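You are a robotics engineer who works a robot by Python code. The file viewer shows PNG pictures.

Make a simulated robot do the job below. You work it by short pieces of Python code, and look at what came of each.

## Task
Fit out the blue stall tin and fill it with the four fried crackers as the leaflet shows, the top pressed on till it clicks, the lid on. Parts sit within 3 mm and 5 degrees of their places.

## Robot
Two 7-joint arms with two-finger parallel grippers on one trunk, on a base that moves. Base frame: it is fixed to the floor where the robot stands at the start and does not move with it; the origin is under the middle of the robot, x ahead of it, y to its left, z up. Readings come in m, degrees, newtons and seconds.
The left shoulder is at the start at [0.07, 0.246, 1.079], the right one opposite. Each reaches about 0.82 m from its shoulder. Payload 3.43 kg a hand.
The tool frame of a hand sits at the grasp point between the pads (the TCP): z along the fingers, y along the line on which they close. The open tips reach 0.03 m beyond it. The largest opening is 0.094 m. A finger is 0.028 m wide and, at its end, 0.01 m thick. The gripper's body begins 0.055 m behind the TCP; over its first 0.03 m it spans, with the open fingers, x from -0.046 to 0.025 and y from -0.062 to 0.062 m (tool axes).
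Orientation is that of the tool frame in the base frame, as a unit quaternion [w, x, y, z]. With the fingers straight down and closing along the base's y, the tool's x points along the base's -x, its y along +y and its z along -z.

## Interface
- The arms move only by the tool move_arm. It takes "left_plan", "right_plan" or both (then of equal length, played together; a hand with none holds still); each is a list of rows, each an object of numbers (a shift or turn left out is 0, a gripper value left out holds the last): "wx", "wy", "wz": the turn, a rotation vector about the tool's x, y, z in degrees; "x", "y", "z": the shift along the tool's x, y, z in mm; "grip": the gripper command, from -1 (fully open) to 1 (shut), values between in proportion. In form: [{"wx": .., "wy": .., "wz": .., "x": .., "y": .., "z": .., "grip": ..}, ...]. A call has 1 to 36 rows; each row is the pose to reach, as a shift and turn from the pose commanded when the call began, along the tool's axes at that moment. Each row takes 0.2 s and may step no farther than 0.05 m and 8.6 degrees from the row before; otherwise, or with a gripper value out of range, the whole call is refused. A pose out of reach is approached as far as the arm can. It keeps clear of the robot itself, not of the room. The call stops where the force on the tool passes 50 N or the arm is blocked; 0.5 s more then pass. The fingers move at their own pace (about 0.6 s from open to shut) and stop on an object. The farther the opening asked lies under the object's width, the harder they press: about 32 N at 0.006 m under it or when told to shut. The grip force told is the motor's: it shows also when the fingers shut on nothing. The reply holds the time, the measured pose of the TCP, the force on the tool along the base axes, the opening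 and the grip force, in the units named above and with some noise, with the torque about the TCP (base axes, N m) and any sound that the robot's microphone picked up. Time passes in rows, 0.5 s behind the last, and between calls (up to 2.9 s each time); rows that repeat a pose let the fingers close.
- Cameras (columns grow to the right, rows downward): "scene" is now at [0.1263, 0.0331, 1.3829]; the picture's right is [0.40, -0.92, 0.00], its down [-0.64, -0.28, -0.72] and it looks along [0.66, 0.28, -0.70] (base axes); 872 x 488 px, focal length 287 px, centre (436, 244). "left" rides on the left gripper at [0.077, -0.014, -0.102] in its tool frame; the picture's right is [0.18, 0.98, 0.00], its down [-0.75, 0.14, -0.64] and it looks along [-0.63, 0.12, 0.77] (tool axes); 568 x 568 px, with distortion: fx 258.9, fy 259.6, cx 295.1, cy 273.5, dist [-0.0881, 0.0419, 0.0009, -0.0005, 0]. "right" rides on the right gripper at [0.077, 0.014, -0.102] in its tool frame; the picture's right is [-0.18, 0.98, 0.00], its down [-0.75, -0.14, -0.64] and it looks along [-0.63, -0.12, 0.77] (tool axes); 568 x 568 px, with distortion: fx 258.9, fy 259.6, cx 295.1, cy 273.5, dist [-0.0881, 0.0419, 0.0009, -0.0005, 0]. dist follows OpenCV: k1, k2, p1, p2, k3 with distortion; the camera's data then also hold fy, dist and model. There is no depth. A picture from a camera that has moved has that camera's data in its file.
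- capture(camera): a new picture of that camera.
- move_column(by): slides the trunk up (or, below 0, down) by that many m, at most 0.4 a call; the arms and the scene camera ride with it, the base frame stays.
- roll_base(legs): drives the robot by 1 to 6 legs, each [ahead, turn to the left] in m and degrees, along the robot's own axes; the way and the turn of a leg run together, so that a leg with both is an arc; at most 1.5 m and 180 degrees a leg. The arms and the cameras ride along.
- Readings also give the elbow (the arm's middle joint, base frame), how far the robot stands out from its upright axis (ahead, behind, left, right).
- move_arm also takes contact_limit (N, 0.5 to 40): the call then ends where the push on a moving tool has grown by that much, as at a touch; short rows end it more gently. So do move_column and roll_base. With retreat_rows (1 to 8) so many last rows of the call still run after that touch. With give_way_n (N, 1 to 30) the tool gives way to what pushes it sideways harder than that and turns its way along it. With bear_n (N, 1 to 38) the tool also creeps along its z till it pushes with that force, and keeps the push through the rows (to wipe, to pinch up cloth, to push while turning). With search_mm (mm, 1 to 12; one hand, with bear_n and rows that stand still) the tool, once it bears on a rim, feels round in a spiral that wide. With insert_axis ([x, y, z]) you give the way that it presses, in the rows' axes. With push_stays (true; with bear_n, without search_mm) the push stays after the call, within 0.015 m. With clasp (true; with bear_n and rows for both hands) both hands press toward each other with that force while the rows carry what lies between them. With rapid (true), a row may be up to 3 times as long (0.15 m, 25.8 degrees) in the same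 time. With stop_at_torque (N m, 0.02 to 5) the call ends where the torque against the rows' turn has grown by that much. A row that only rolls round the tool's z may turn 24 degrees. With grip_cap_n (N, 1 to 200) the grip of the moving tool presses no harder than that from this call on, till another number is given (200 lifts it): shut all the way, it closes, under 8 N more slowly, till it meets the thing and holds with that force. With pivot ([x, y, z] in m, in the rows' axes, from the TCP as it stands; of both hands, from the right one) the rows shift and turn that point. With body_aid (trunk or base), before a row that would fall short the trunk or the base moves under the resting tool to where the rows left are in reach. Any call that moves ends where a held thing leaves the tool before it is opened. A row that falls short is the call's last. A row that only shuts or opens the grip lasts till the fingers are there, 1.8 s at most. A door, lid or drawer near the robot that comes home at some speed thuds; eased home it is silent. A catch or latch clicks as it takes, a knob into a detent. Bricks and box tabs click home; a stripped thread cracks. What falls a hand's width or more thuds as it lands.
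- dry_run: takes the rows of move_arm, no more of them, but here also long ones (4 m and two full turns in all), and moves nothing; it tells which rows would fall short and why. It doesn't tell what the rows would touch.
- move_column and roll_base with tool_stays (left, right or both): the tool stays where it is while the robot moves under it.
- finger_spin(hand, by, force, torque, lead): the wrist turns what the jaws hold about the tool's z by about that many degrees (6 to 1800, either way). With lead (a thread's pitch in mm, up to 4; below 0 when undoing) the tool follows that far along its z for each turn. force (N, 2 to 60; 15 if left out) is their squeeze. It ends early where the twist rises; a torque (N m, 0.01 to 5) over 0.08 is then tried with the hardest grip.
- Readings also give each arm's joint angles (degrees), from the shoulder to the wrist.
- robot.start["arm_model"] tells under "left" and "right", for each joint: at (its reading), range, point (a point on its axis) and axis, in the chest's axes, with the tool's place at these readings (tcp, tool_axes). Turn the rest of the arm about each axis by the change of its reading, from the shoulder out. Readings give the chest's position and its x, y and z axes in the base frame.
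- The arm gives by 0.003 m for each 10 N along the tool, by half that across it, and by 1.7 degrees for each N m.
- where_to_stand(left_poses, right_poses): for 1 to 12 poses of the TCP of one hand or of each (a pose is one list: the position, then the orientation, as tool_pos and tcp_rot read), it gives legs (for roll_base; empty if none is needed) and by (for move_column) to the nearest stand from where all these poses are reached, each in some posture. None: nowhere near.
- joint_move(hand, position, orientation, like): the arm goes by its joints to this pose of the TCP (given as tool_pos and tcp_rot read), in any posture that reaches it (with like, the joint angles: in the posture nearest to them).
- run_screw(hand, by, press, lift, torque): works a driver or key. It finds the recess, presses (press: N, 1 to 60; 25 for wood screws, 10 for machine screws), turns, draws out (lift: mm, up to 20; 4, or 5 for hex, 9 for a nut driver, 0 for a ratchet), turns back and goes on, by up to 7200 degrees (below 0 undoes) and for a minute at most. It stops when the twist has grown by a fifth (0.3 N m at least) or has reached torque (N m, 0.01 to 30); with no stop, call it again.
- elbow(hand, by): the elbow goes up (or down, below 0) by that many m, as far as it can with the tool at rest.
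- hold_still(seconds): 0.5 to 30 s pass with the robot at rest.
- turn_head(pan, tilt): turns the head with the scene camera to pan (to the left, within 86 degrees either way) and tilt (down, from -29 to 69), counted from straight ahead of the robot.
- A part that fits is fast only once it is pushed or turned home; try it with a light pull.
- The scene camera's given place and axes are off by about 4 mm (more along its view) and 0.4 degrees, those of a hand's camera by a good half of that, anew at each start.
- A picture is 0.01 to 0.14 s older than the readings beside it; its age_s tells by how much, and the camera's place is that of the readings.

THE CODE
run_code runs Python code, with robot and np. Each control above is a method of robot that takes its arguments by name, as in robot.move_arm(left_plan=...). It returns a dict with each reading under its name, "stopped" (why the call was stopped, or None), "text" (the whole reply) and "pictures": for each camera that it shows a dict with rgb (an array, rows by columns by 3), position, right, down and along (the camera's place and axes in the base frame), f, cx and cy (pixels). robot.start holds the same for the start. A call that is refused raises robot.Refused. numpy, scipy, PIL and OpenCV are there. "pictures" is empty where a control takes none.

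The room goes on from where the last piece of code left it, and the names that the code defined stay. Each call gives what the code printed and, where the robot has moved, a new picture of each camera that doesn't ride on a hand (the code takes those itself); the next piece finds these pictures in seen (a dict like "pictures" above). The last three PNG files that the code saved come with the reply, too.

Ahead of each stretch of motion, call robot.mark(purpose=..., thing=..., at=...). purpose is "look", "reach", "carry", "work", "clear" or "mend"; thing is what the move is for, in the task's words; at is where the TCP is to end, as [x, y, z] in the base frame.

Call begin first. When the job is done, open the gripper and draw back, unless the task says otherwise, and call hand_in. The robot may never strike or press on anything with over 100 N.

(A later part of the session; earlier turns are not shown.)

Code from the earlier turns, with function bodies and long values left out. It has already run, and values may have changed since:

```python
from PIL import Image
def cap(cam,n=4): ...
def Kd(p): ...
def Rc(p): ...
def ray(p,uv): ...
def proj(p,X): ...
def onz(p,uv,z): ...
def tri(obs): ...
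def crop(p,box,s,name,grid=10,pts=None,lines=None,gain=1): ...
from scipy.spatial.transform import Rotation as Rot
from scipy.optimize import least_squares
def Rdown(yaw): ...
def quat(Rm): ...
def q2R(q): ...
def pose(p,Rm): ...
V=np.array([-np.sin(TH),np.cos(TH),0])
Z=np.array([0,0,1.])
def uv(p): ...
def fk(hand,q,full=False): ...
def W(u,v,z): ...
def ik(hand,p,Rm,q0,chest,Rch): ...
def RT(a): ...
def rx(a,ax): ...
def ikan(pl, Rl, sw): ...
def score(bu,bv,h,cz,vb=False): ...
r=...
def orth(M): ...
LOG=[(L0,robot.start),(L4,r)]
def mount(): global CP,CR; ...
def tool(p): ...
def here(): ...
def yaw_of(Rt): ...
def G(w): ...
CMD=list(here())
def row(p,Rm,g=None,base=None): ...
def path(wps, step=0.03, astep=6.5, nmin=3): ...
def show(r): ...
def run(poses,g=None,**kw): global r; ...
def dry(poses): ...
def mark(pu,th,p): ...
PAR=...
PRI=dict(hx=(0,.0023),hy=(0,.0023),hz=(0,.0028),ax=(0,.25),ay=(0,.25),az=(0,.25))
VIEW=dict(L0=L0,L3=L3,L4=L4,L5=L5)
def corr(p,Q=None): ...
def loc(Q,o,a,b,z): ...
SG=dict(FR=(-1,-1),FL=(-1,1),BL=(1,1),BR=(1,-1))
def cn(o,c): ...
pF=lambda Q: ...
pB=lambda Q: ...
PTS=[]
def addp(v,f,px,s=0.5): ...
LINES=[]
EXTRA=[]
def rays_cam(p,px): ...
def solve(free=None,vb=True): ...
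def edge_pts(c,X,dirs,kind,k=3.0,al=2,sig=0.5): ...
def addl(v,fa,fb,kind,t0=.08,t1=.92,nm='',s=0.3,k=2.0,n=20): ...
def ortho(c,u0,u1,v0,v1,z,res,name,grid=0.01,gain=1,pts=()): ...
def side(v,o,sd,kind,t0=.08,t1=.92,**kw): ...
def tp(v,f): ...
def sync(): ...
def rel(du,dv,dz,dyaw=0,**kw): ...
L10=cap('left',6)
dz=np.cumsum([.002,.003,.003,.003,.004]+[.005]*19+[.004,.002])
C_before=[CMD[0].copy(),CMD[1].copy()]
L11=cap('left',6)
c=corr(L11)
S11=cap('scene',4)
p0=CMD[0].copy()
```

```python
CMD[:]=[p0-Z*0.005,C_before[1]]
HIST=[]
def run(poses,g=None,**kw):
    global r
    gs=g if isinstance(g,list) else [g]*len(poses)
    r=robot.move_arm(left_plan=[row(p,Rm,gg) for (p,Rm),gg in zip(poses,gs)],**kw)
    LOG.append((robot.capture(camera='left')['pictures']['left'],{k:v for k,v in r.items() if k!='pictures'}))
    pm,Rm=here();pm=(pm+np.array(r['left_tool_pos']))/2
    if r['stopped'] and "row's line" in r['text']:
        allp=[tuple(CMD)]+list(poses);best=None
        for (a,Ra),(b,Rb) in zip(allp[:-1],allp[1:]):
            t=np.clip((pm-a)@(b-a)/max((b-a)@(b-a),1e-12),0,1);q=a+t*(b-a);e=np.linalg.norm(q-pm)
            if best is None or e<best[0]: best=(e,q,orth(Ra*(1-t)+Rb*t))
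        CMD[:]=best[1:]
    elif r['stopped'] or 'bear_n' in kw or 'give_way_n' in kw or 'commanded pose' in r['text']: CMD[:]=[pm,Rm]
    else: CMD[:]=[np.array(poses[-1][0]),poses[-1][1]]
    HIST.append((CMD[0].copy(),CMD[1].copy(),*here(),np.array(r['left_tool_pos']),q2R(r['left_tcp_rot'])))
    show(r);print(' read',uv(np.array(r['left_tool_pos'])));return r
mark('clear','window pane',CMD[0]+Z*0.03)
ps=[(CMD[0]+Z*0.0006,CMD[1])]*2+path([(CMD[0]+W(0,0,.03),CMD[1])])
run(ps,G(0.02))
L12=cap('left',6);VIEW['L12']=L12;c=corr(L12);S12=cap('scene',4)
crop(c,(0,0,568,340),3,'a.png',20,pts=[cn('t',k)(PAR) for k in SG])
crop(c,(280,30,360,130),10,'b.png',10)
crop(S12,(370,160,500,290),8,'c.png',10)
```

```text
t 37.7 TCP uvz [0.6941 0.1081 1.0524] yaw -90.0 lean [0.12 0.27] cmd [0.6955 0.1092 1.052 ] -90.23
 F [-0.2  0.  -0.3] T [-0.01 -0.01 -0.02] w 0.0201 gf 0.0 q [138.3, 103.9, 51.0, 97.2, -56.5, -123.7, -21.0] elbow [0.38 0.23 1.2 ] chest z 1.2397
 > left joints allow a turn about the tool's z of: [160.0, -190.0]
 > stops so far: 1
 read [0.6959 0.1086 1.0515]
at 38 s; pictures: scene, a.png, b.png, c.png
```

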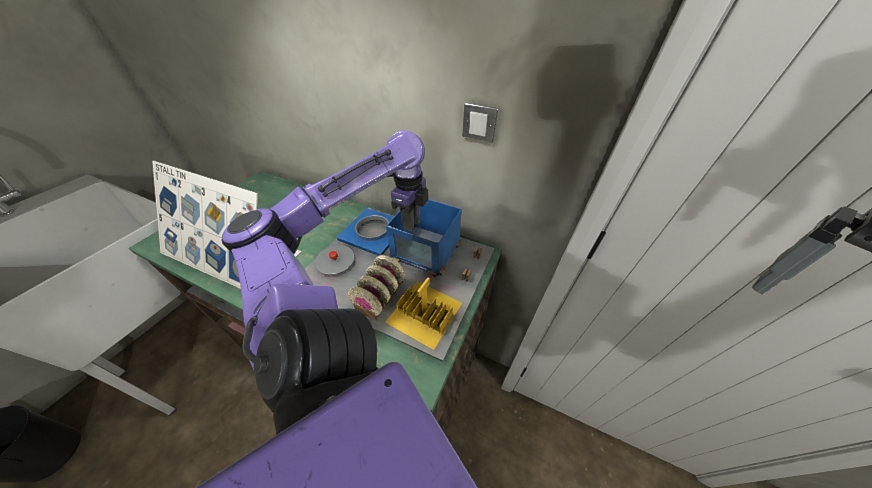

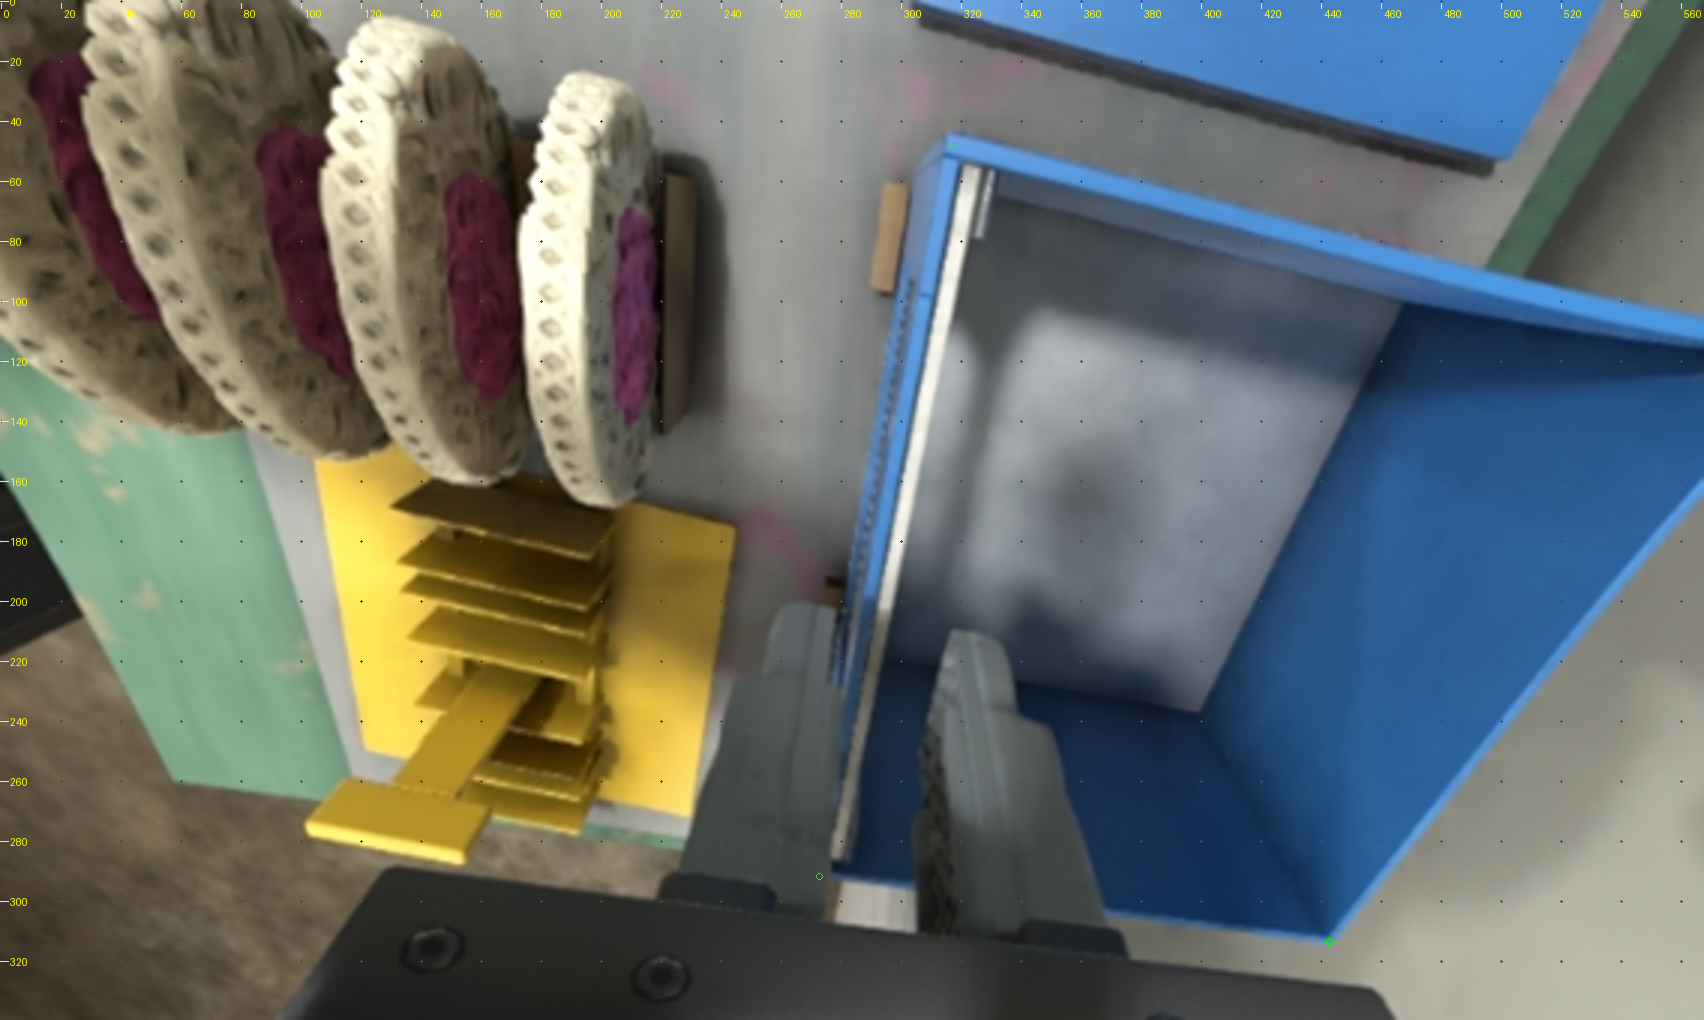

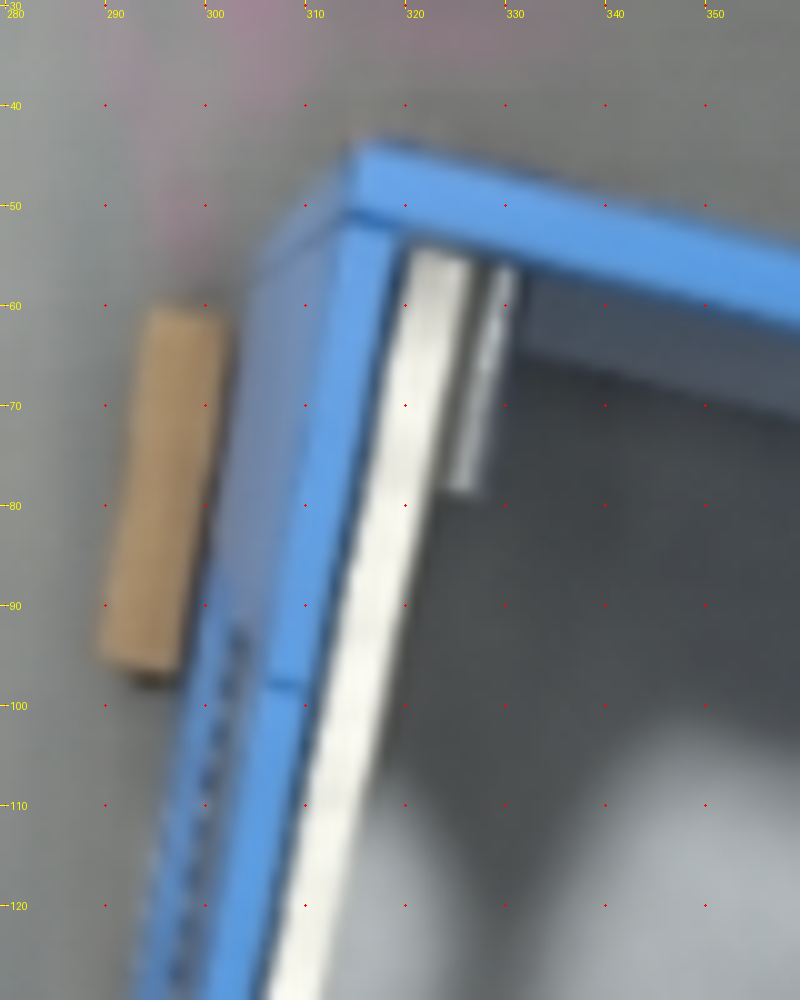

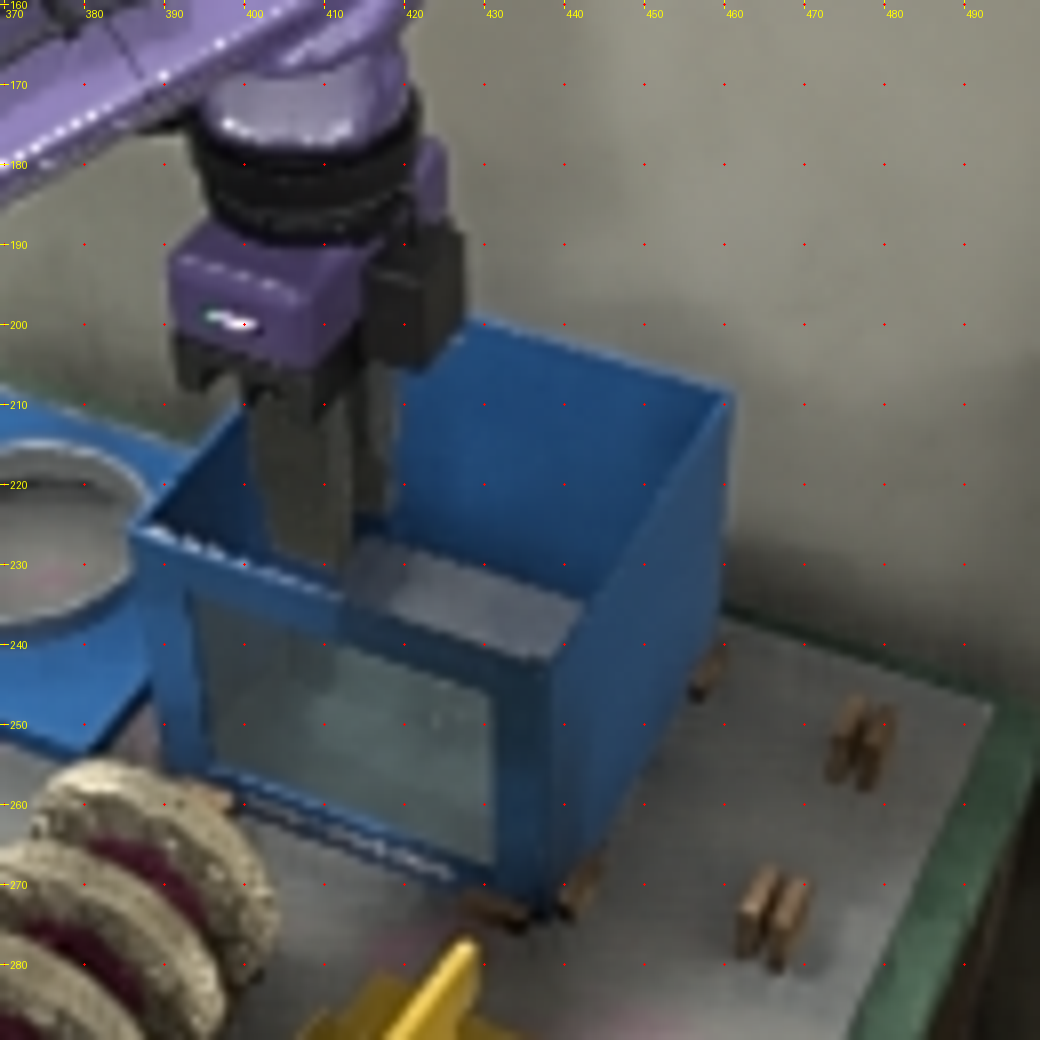

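```python
mount()
JIT={}
def corr(p,Q=None,j=None):
    Q=Q or PAR;t,Rt=tool(p);o=dict(p)
    if j is None:
        j=np.zeros(6)
        for v in VIEW:
            if VIEW[v] is p: j=JIT.get(v,j)
    Rj=Rot.from_rotvec(np.radians(j[3:])).as_matrix()
    o['position']=p['position']+Rt@np.array([Q['hx'],Q['hy'],Q['hz']])+j[:3]
    Rm=Rc(p)@Rot.from_rotvec(Rt@np.radians([Q['ax'],Q['ay'],Q['az']])).as_matrix().T@Rj.T
    o['right'],o['down'],o['along']=Rm;o['tcp']=p['position']+j[:3]-Rj@Rt@CP;o['Rt']=Rj@Rt;return o
FING=[p for p in PTS if p[3]==0.6];PTS[:]=[p for p in PTS if p[3]!=0.6]
def solve(free=None,vb=True,views=None):
    keys=list(PAR if free is None else free);vs=list(views or VIEW);nk=len(keys)
    x0=np.r_[[PAR[k] for k in keys],np.concatenate([JIT.get(v,np.zeros(6)) for v in vs])]
    pts=[p for p in PTS if p[0] in vs];lines=[l for l in LINES if l[0] in vs]
    def parts(x):
        Q=dict(PAR);Q.update(zip(keys,x));J=x[nk:].reshape(-1,6);C={v:corr(VIEW[v],Q,j) for v,j in zip(vs,J)};out=[]
        for v,f,px,s in pts: out.append((proj(C[v],f(Q))[0]-px)/s)
        for v,fa,fb,rc,s,nm in lines:
            c=C[v];n=Rc(c)@np.cross(fa(Q)-c['position'],fb(Q)-c['position']);out.append(rc@n/np.linalg.norm(n[:2])*259/s)
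        if 'hx' in keys:
            for v,f,px,s in FING: out.append((proj(corr(VIEW[v],Q,np.zeros(6)),f(Q))[0]-px)/s)
        for v,f in EXTRA:
            if v in vs: out.append(np.atleast_1d(f(Q,C[v])))
        out.append(np.array([(Q[k]-m)/s for k,(m,s) in PRI.items()]));out.append((J/np.array([.0007]*3+[.06]*3)).ravel());out.append((x-x0)*0.01);return out
    s=least_squares(lambda x:np.concatenate(parts(x)),x0,loss='soft_l1',f_scale=2,x_scale='jac',max_nfev=12)
    PAR.update(zip(keys,map(float,s.x[:nk])));JIT.update(zip(vs,s.x[nk:].reshape(-1,6)));sd=np.sqrt(np.diag(np.linalg.pinv(s.jac.T@s.jac)))
    if vb:
        print(', '.join(f'{k}={PAR[k]:.4f}({e:.4f})' for k,e in zip(keys,sd)))
        o=parts(s.x);print('pts',[(p[0],tuple(map(float,p[2])),(e*p[3]).round(1)) for p,e in zip(pts,o) if np.linalg.norm(e)*p[3]>0.8])
        print('lines',[(l[0],l[5],(e*l[4]).round(1)) for l,e in zip(lines,o[len(pts):]) if np.abs(e).max()*l[4]>0.45])
        print('jit',{v:np.r_[uv(JIT[v][:3])*1000,JIT[v][3:]].round(2) for v in vs[-5:]})
        print('cost',s.cost,len(s.fun))
PRI['tz']=(0.9922,0.0007)
for v in('L10','L11','L12'):
    for sd,t0,t1 in ([('L',.15,.9),('B',.1,.9),('R',.5,.9)] if v=='L10' else [('L',.15,.6),('B',.08,.55)]): side(v,'t',sd,'bridge',t0,t1,s=0.4,k=3)
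    side(v,'r','B','step',k=3)
addp('L11',cn('r','BL'),(240.5,182.5));addp('L11',cn('r','BR'),(225.8,282.3));addp('L11',cn('r','FR'),(111.3,259.5))
addp('L12',cn('r','BL'),(245,175));addp('L12',cn('r','FR'),(121.5,249));addp('L12',cn('t','FL'),(317.5,47.3));addp('L12',cn('t','BR'),(442.3,312.3))
addp('L11',cn('o','BR'),(522.7,50));addp('L12',cn('o','BR'),(502,52))
addp('L12',lambda Q:loc(Q,'r',-Q['ha'],0,Q['hz_']),(101.5,276),0.8);addp('L12',lambda Q:loc(Q,'r',Q['ha'],0,Q['hz_']),(154.5,285),0.8)
solve()
ims=[ortho(corr(VIEW[v]),.46,.65,-.09,.1,0.886,0.00025,None) for v in('L3','L4','L9','L12')]
Image.fromarray(np.vstack([np.hstack(ims[:2]),np.hstack(ims[2:])])).save('a.png')
```

```text
noisy L12 tL 0.9248397472771756 18
hx=-0.0011(0.0004), hy=0.0019(0.0002), hz=-0.0006(0.0007), ax=-0.0675(0.0595), ay=-0.1435(0.0636), az=0.2120(0.0904), tu=0.7743(0.0004), tv=0.1089(0.0004), ty=-0.1497(0.1062), ta=0.0833(0.0002), tb=0.0833(0.0002), tz=0.9922(0.0006), ru=0.5577(0.0004), rv=0.0044(0.0004), ry=-5.1973(0.1156), ra=0.0790(0.0002), rb=0.0754(0.0002), rz=0.8543(0.0007), bu=0.6699(0.0008), bv=0.1594(0.0006), by=-0.1802(0.1127), ba=0.2092(0.0007), bb=0.2545(0.0006), bz=0.8508(0.0013), pu=0.7692(0.0009), pv=-0.0584(0.0004), py=-0.4127(0.1825), pa=0.0810(0.0009), pz=0.9838(0.0020), ou=0.7694(0.0007), ov=0.3131(0.0008), oy=-0.0247(0.1301), oa=0.0884(0.0004), oz=0.8677(0.0010), cr=0.0550(100.0004), cz=0.8850(100.0002), ha=0.0235(0.0003), hz_=0.9807(0.0008), fw=0.0138(0.0002), fe=0.0008(0.0002), fz=0.0300(0.0005)
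pts [('L3', (439.0, 221.0), array([0.2, 0.9])), ('L4', (402.0, 178.3), array([0.1, 1.5])), ('L4', (486.5, 229.5), array([-0.8, -0.3])), ('L4', (408.2, 248.5), array([-0.,  1.])), ('L9', (436.0, 56.3), array([ 0.6, -0.7])), ('L12', (101.5, 276.0), array([ 0.4, -1. ]))]
lines [('L4', 'tR', array([ 0.5, -0.1])), ('L4', 'tL', array([-0.5, -0.1])), ('L12', 'tL', array([-1.4,  1.6]))]
jit {'L8': array([ 0., -0.,  0.,  0.,  0., -0.]), 'L9': array([ 0.17, -0.24, -0.61,  0.04,  0.01,  0.03]), 'L10': array([-0.09,  1.2 ,  0.18,  0.03,  0.01,  0.01]), 'L11': array([-0.09,  0.12, -0.15, -0.1 ,  0.01,  0.04]), 'L12': array([ 0.02, -0.46, -0.23, -0.01, -0.03, -0.02])}
cost 52.04275569737393 413
at 38 s; pictures: a.png
```

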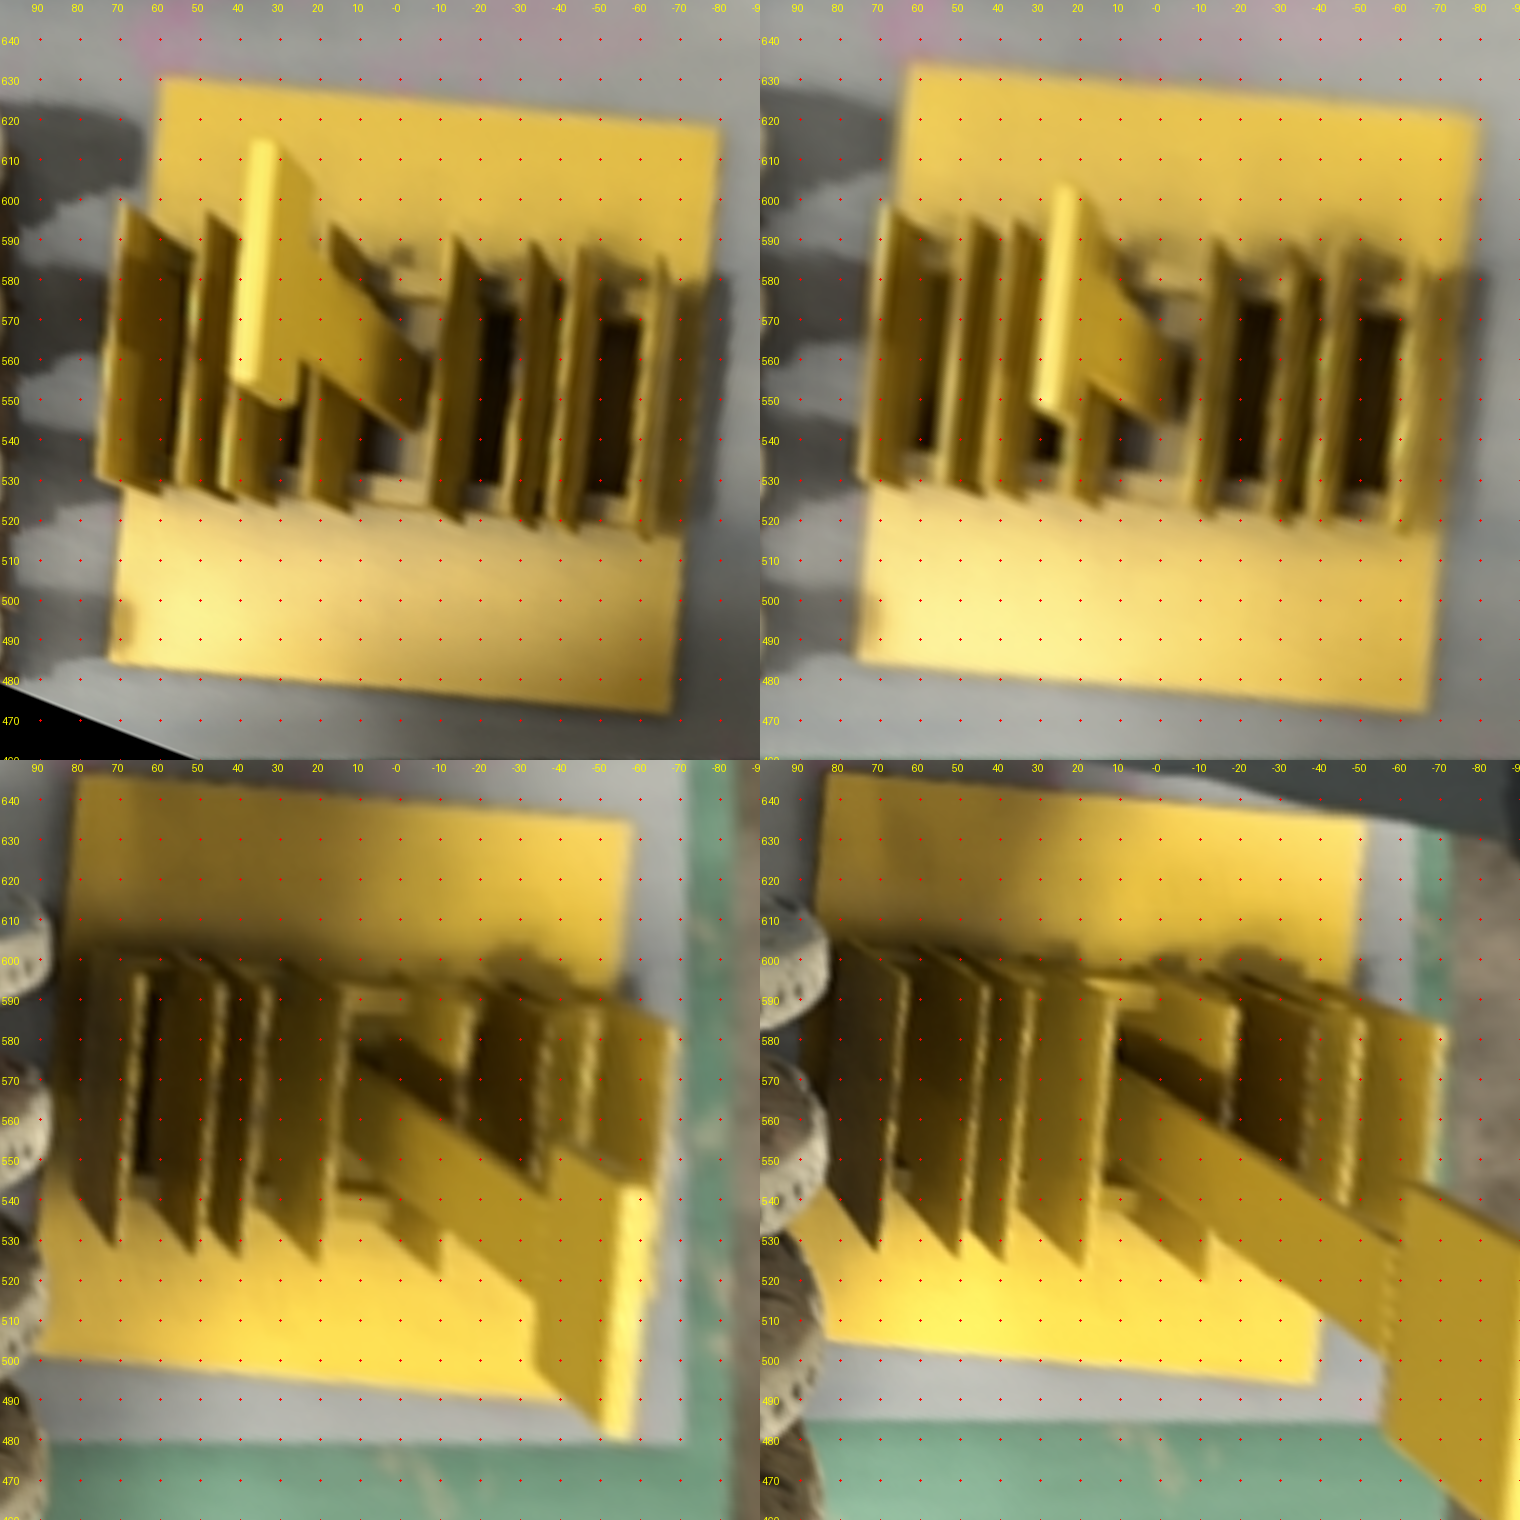

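```python
LINES[:]=[l for l in LINES if not(l[0]=='L12' and l[5]=='tL')]
c=corr(L12);print(uv(c['tcp']),yaw_of(c['Rt']))
CMD[:]=[W(.6948,.1078,1.0521),orth(np.mean([corr(VIEW[v])['Rt'] for v in('L9','L10','L11','L12')],0))]
g=W(.5577,.0044,.988)
mark('reach','yellow rack',g)
ps=path([(W(.61,.04,1.06),RT(-38)),(g+W(.002,.001,.045),RT(-7)),(g,RT(-5.2))],step=0.025,astep=7)
dry(ps)
run(ps,G(0.03))
L13=cap('left',6);VIEW['L13']=L13;c=corr(L13)
crop(c,(0,0,568,340),3,'a.png',20,pts=[cn('r',k)(PAR) for k in SG]+[loc(PAR,'r',s*PAR['ha'],0,PAR['hz_']) for s in(-1,1)])
```

```text
[0.6942 0.1079 1.0522] -90.05152571618777
every row is in reach
t 41.3 TCP uvz [0.5585 0.0048 0.9878] yaw -5.19 lean [-0.1   0.12] cmd [0.5577 0.0044 0.988 ] -5.2
 F [ 0.3 -0.6  0.4] T [-0.01  0.   -0.02] w 0.0301 gf 0.0 q [117.8, 114.5, 55.4, 132.3, -68.1, -111.0, 81.7] elbow [0.32 0.25 1.18] chest z 1.2399
 > left joints allow a turn about the tool's z of: [280.0, -90.0]
 > stops so far: 1
 read [0.5578 0.0036 0.9887]
at 41 s; pictures: scene, a.png
```

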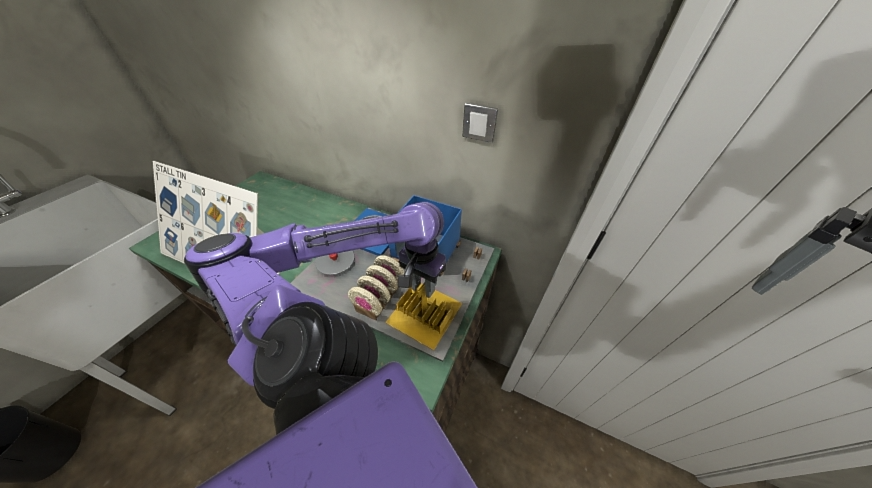

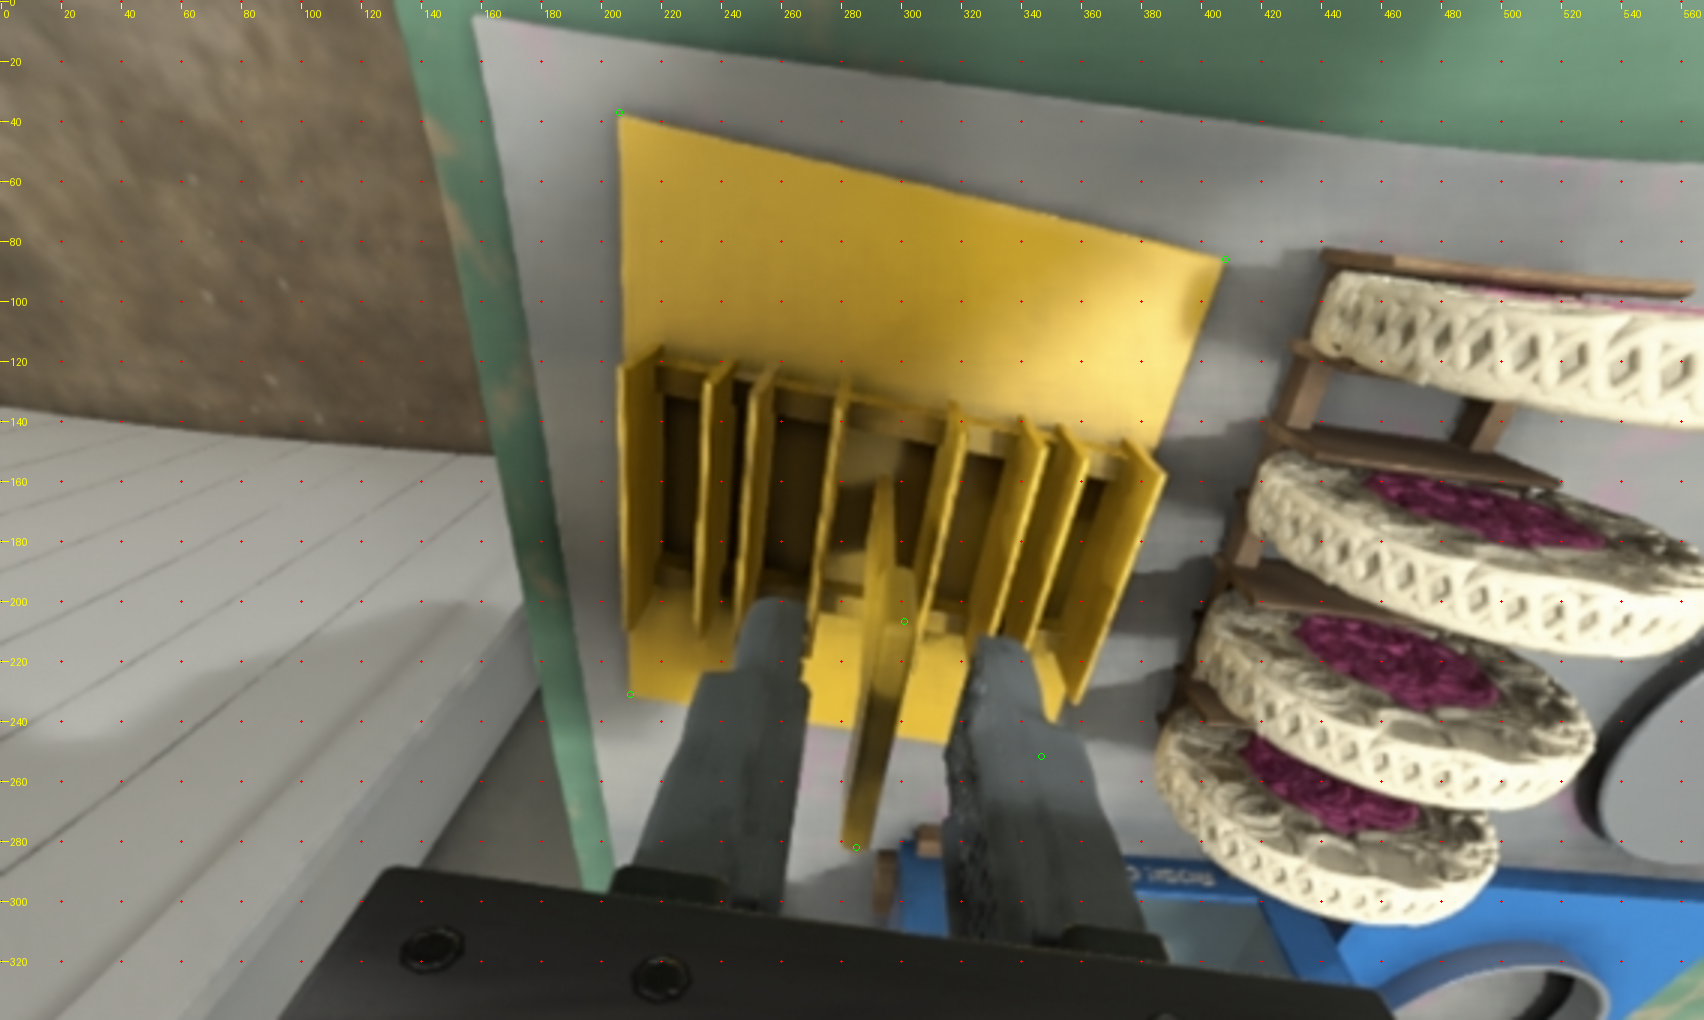

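```python
for sd,t0,t1 in [('F',.08,.92),('R',.03,.25),('L',.03,.25)]: side('L13','r',sd,'step',t0,t1)
addp('L13',cn('r','BR'),(209.5,231));addp('L13',cn('b','FR'),(157,5))
solve(vb=False,free=[],views=['L13']);print(JIT['L13'])
run([tuple(CMD)],1,grip_cap_n=30)
L14=cap('left',6);VIEW['L14']=L14
g=CMD[0].copy()
ps=path([(g+Z*.06,RT(-5.2)),(g+W(.008,0,.135),RT(-6)),(W(.66,.045,1.153),RT(-48)),(W(.7778,.109,1.145),RT(-90.15))],step=0.03,astep=6.5)
dry(ps)
for p,Rm in ps:
    e=np.array([uv(p+Rm@np.array([s*.079,t*.0755,.137])) for s in(1,-1) for t in(1,-1)]);print(e.min(0).round(3),e.max(0).round(3))
```

```text
[-0.0003  0.0002 -0.     -0.0028  0.0095 -0.0099]
t 41.8 TCP uvz [0.5587 0.0047 0.9876] yaw -5.18 lean [-0.11  0.14] cmd [0.5577 0.0044 0.988 ] -5.2
 F [-0.2 -0.5  0.8] T [ 0.01  0.04 -0.02] w 0.0054 gf 32.0 q [117.8, 114.4, 55.4, 132.2, -68.2, -111.0, 81.7] elbow [0.32 0.25 1.18] chest z 1.2399
 > left_mean force: [-0.22, 0.33, 0.35]
 > right_mean force: [-0.19, -0.06, 0.02]
 > left joints allow a turn about the tool's z of: [280.0, -90.0]
 > stops so far: 1
 read [0.558  0.0036 0.9885]
every row is in reach
[ 0.472 -0.078  0.861] [0.643 0.087 0.861]
[ 0.472 -0.078  0.88 ] [0.643 0.087 0.88 ]
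[ 0.472 -0.078  0.909] [0.643 0.087 0.909]
[ 0.473 -0.078  0.939] [0.644 0.087 0.939]
[ 0.476 -0.078  0.968] [0.648 0.087 0.968]
[ 0.483 -0.08   0.993] [0.66  0.091 0.993]
[ 0.492 -0.081  1.002] [0.682 0.104 1.002]
[ 0.5   -0.081  1.007] [0.701 0.115 1.007]
[ 0.509 -0.08   1.011] [0.718 0.126 1.011]
[ 0.519 -0.077  1.013] [0.734 0.136 1.013]
[ 0.531 -0.073  1.015] [0.749 0.144 1.015]
[ 0.545 -0.067  1.016] [0.764 0.152 1.016]
[ 0.562 -0.059  1.016] [0.779 0.159 1.016]
[ 0.581 -0.048  1.016] [0.793 0.165 1.016]
[ 0.602 -0.036  1.015] [0.806 0.171 1.015]
[ 0.625 -0.022  1.015] [0.819 0.176 1.015]
[ 0.649 -0.006  1.013] [0.831 0.181 1.013]
[0.675 0.011 1.011] [0.842 0.185 1.011]
[0.693 0.024 1.009] [0.85  0.187 1.009]
[0.702 0.03  1.008] [0.854 0.188 1.008]
at 42 s; pictures: scene
```

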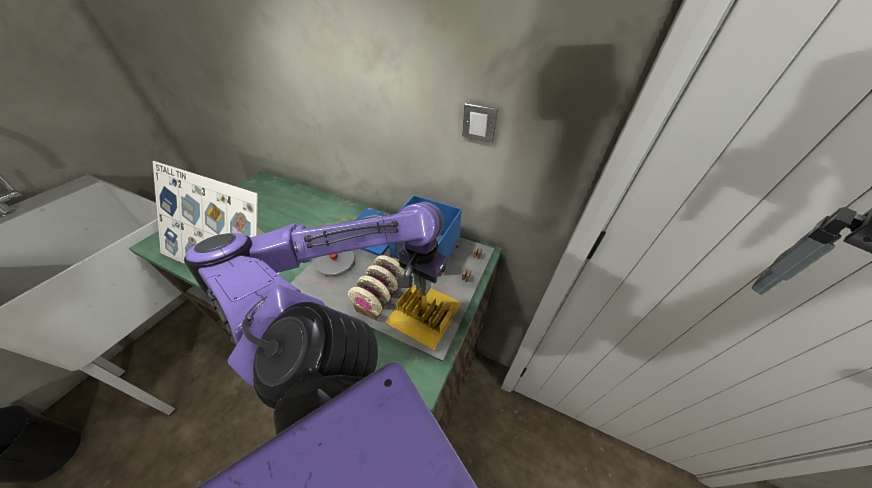

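```python
mark('carry','yellow rack',W(.7778,.109,.991))
ps=path([(g+W(0,-.008,.04),RT(-5.2)),(g+W(.008,-.01,.137),RT(-6)),(W(.66,.04,1.155),RT(-48)),(W(.7778,.109,1.143),RT(-90.15))],step=0.03,astep=6.5)
run(ps)
L15=cap('left',6);VIEW['L15']=L15;c=corr(L15);S15=cap('scene',4)
crop(c,(0,0,568,340),3,'a.png',20,pts=[cn('t',k)(PAR) for k in SG])
ortho(c,.68,.88,.015,.205,PAR['tz'],0.00016,'b.png',0.01);print(uv(c['position']))
```

```text
t 46.4 TCP uvz [0.779  0.1089 1.1423] yaw -90.21 lean [-0.48  0.11] cmd [0.7778 0.109  1.143 ] -90.15
 F [ 0.8  1.  -1.8] T [-0.02  0.04  0.01] w 0.0054 gf 31.5 q [119.8, 80.4, 70.5, 68.6, -44.2, -126.7, -28.1] elbow [0.46 0.18 1.27] chest z 1.2395
 > left joints allow a turn about the tool's z of: [140.0, -200.0]
 > stops so far: 1
 read [0.7784 0.1089 1.1419]
[0.7674 0.1845 1.2459]
at 46 s; pictures: scene, a.png, b.png
```

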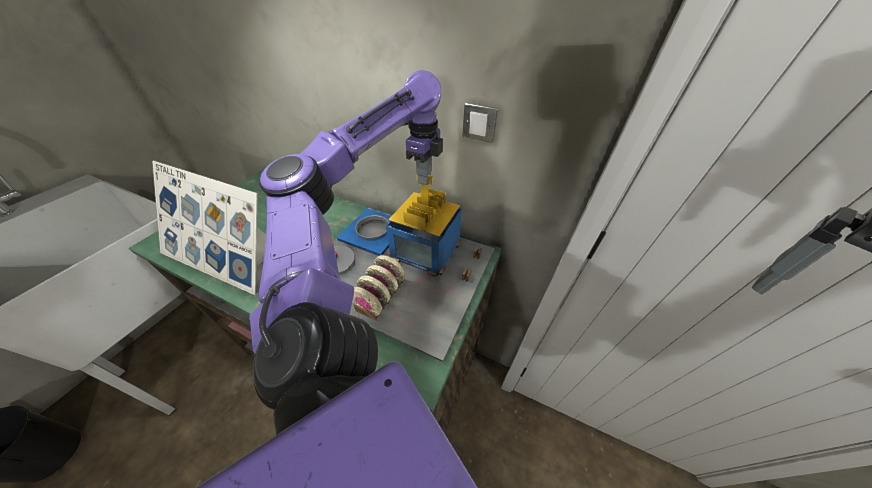

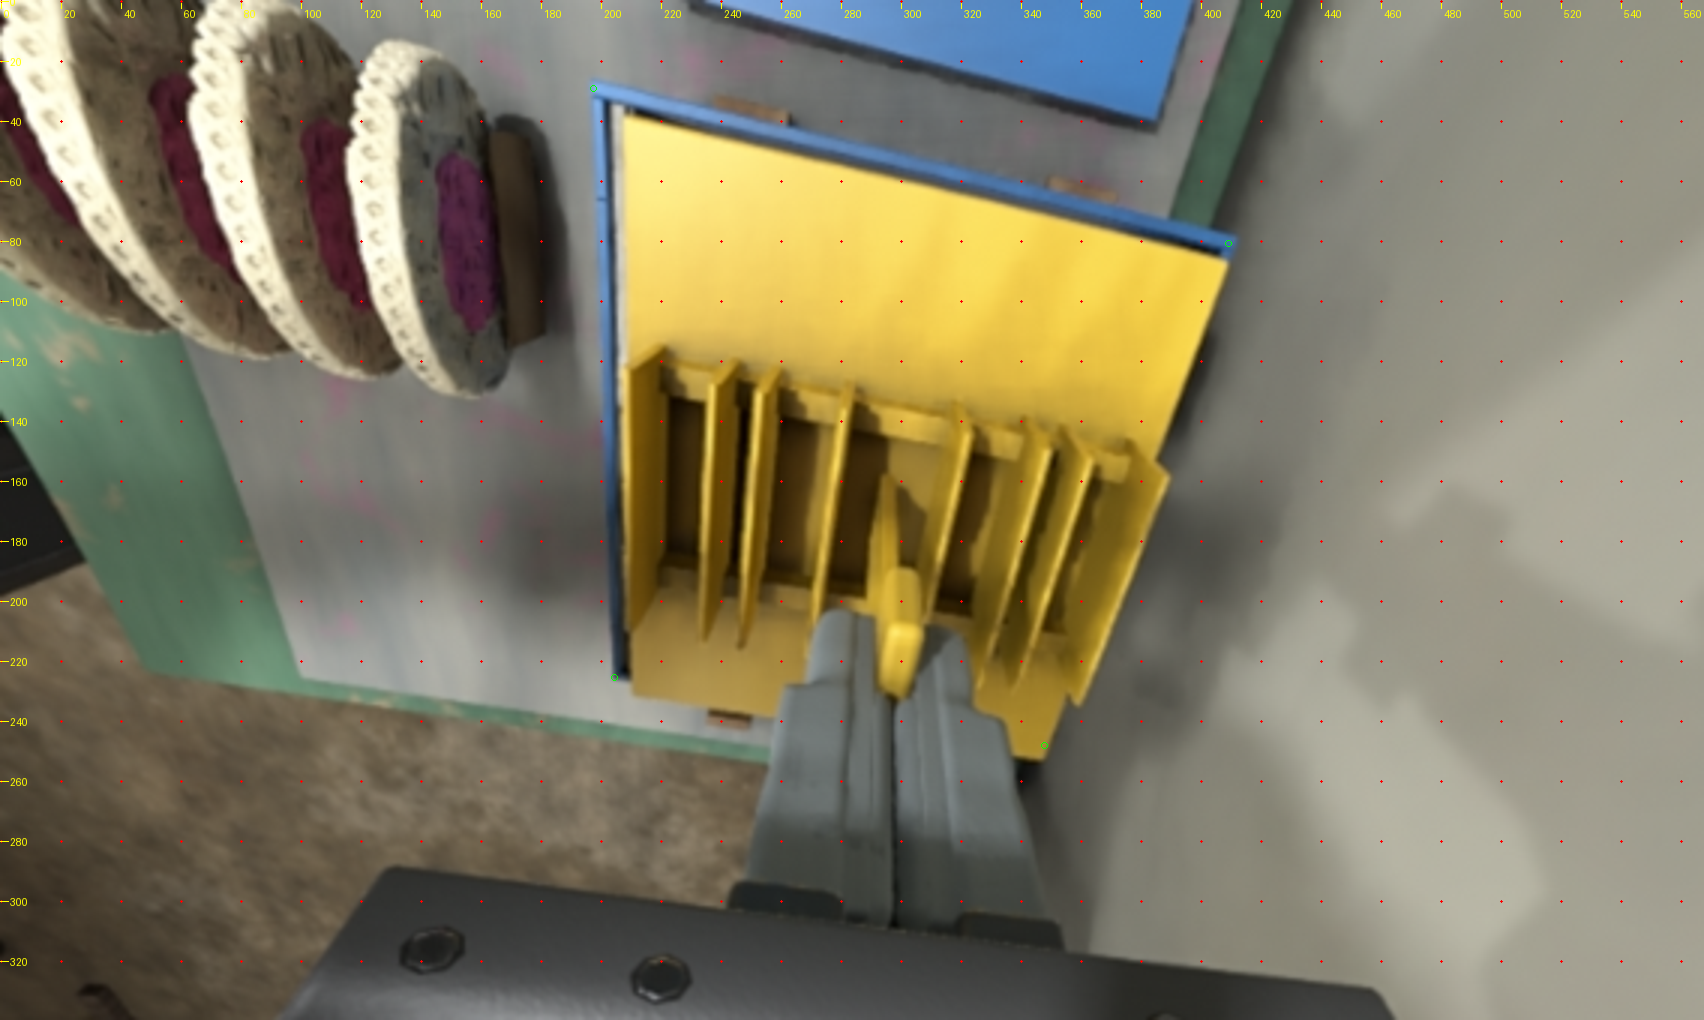

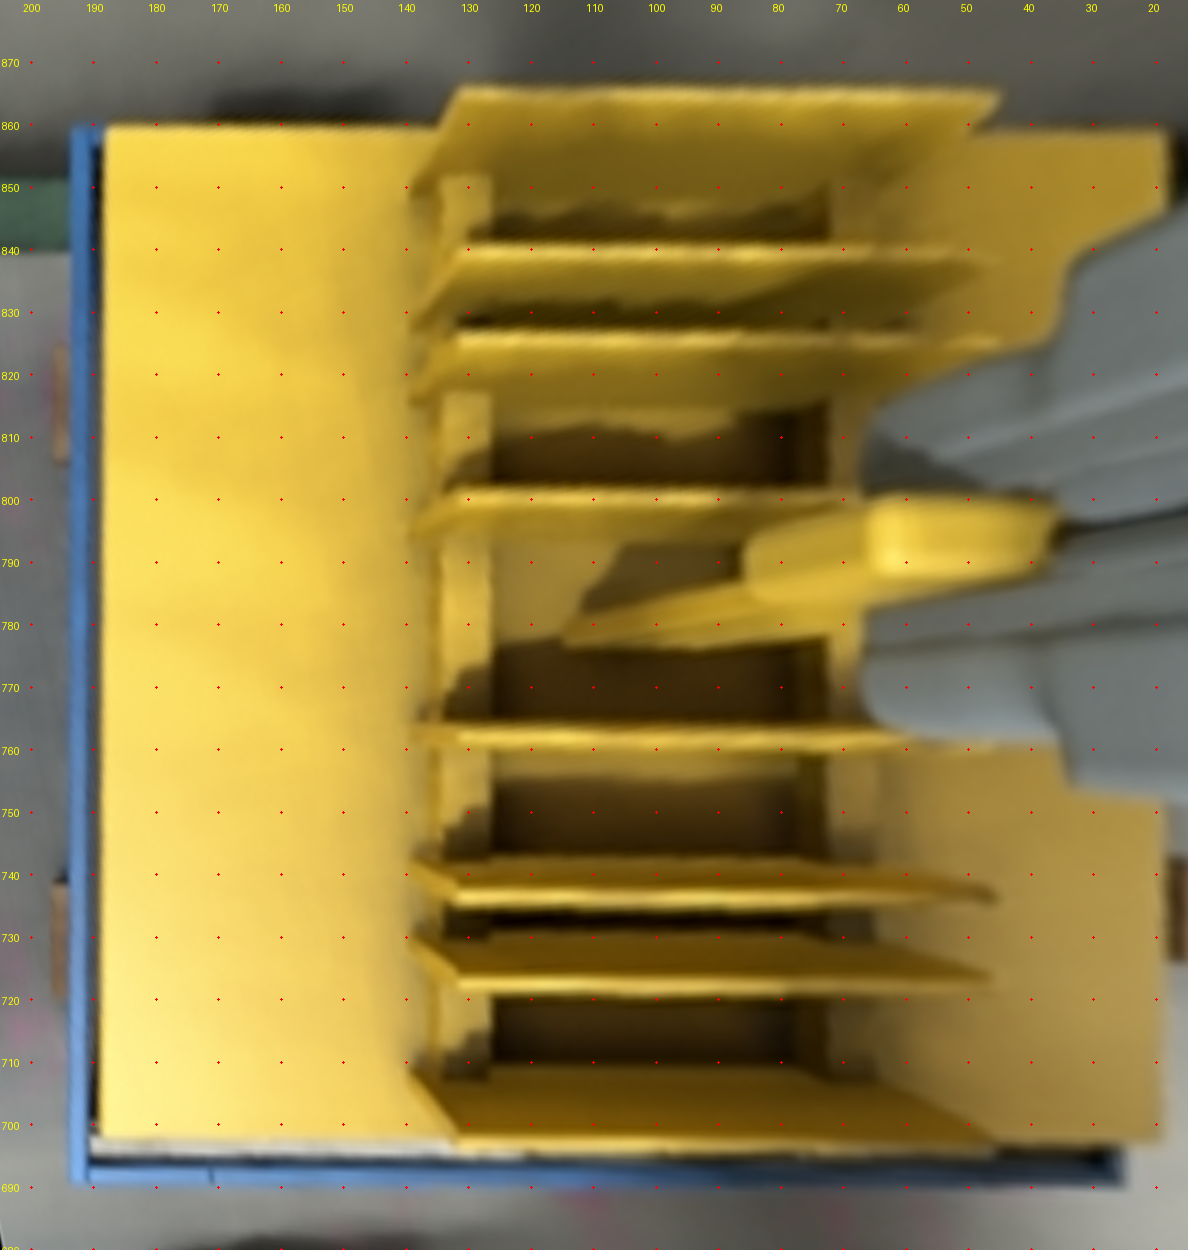

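```python
Rn=rx(np.radians(-0.4),V)@CMD[1];print(uv(Rn[:,2]))
p0=CMD[0]+(CMD[1]-Rn)@np.array([0,0,.135])+W(.0006,0,0)
dz=np.cumsum([.003,.004]+[.005]*28+[.002,.002,.002,.002,.002]);print(dz[-1],len(dz))
run([(p0-Z*d,Rn) for d in dz],contact_limit=4)
L16=cap('left',6);VIEW['L16']=L16;c=corr(L16)
crop(c,(0,0,568,340),3,'a.png',20,pts=[cn('t',k)(PAR) for k in SG])
```

```text
[ 0.007  0.    -1.   ]
0.15700000000000006 35
t 53.8 TCP uvz [0.777  0.1093 0.9914] yaw -90.25 lean [0.06 0.04] cmd [0.7775 0.109  0.9912] -90.15
 F [0.3 0.1 1. ] T [0.13 0.08 0.02] w 0.0054 gf 32.0 q [107.0, 82.1, 60.4, 71.4, -55.5, -94.0, -44.2] elbow [0.46 0.18 1.24] chest z 1.2394
 > left joints allow a turn about the tool's z of: [130.0, -220.0]
 > stops so far: 1
 > stopped in row 35 (left hand): the force on the tool changed by as much as was asked; the commanded pose now lies on the row's line, as far along as the tool got
 read [0.7777 0.1099 0.9909]
at 54 s; pictures: scene, a.png
```

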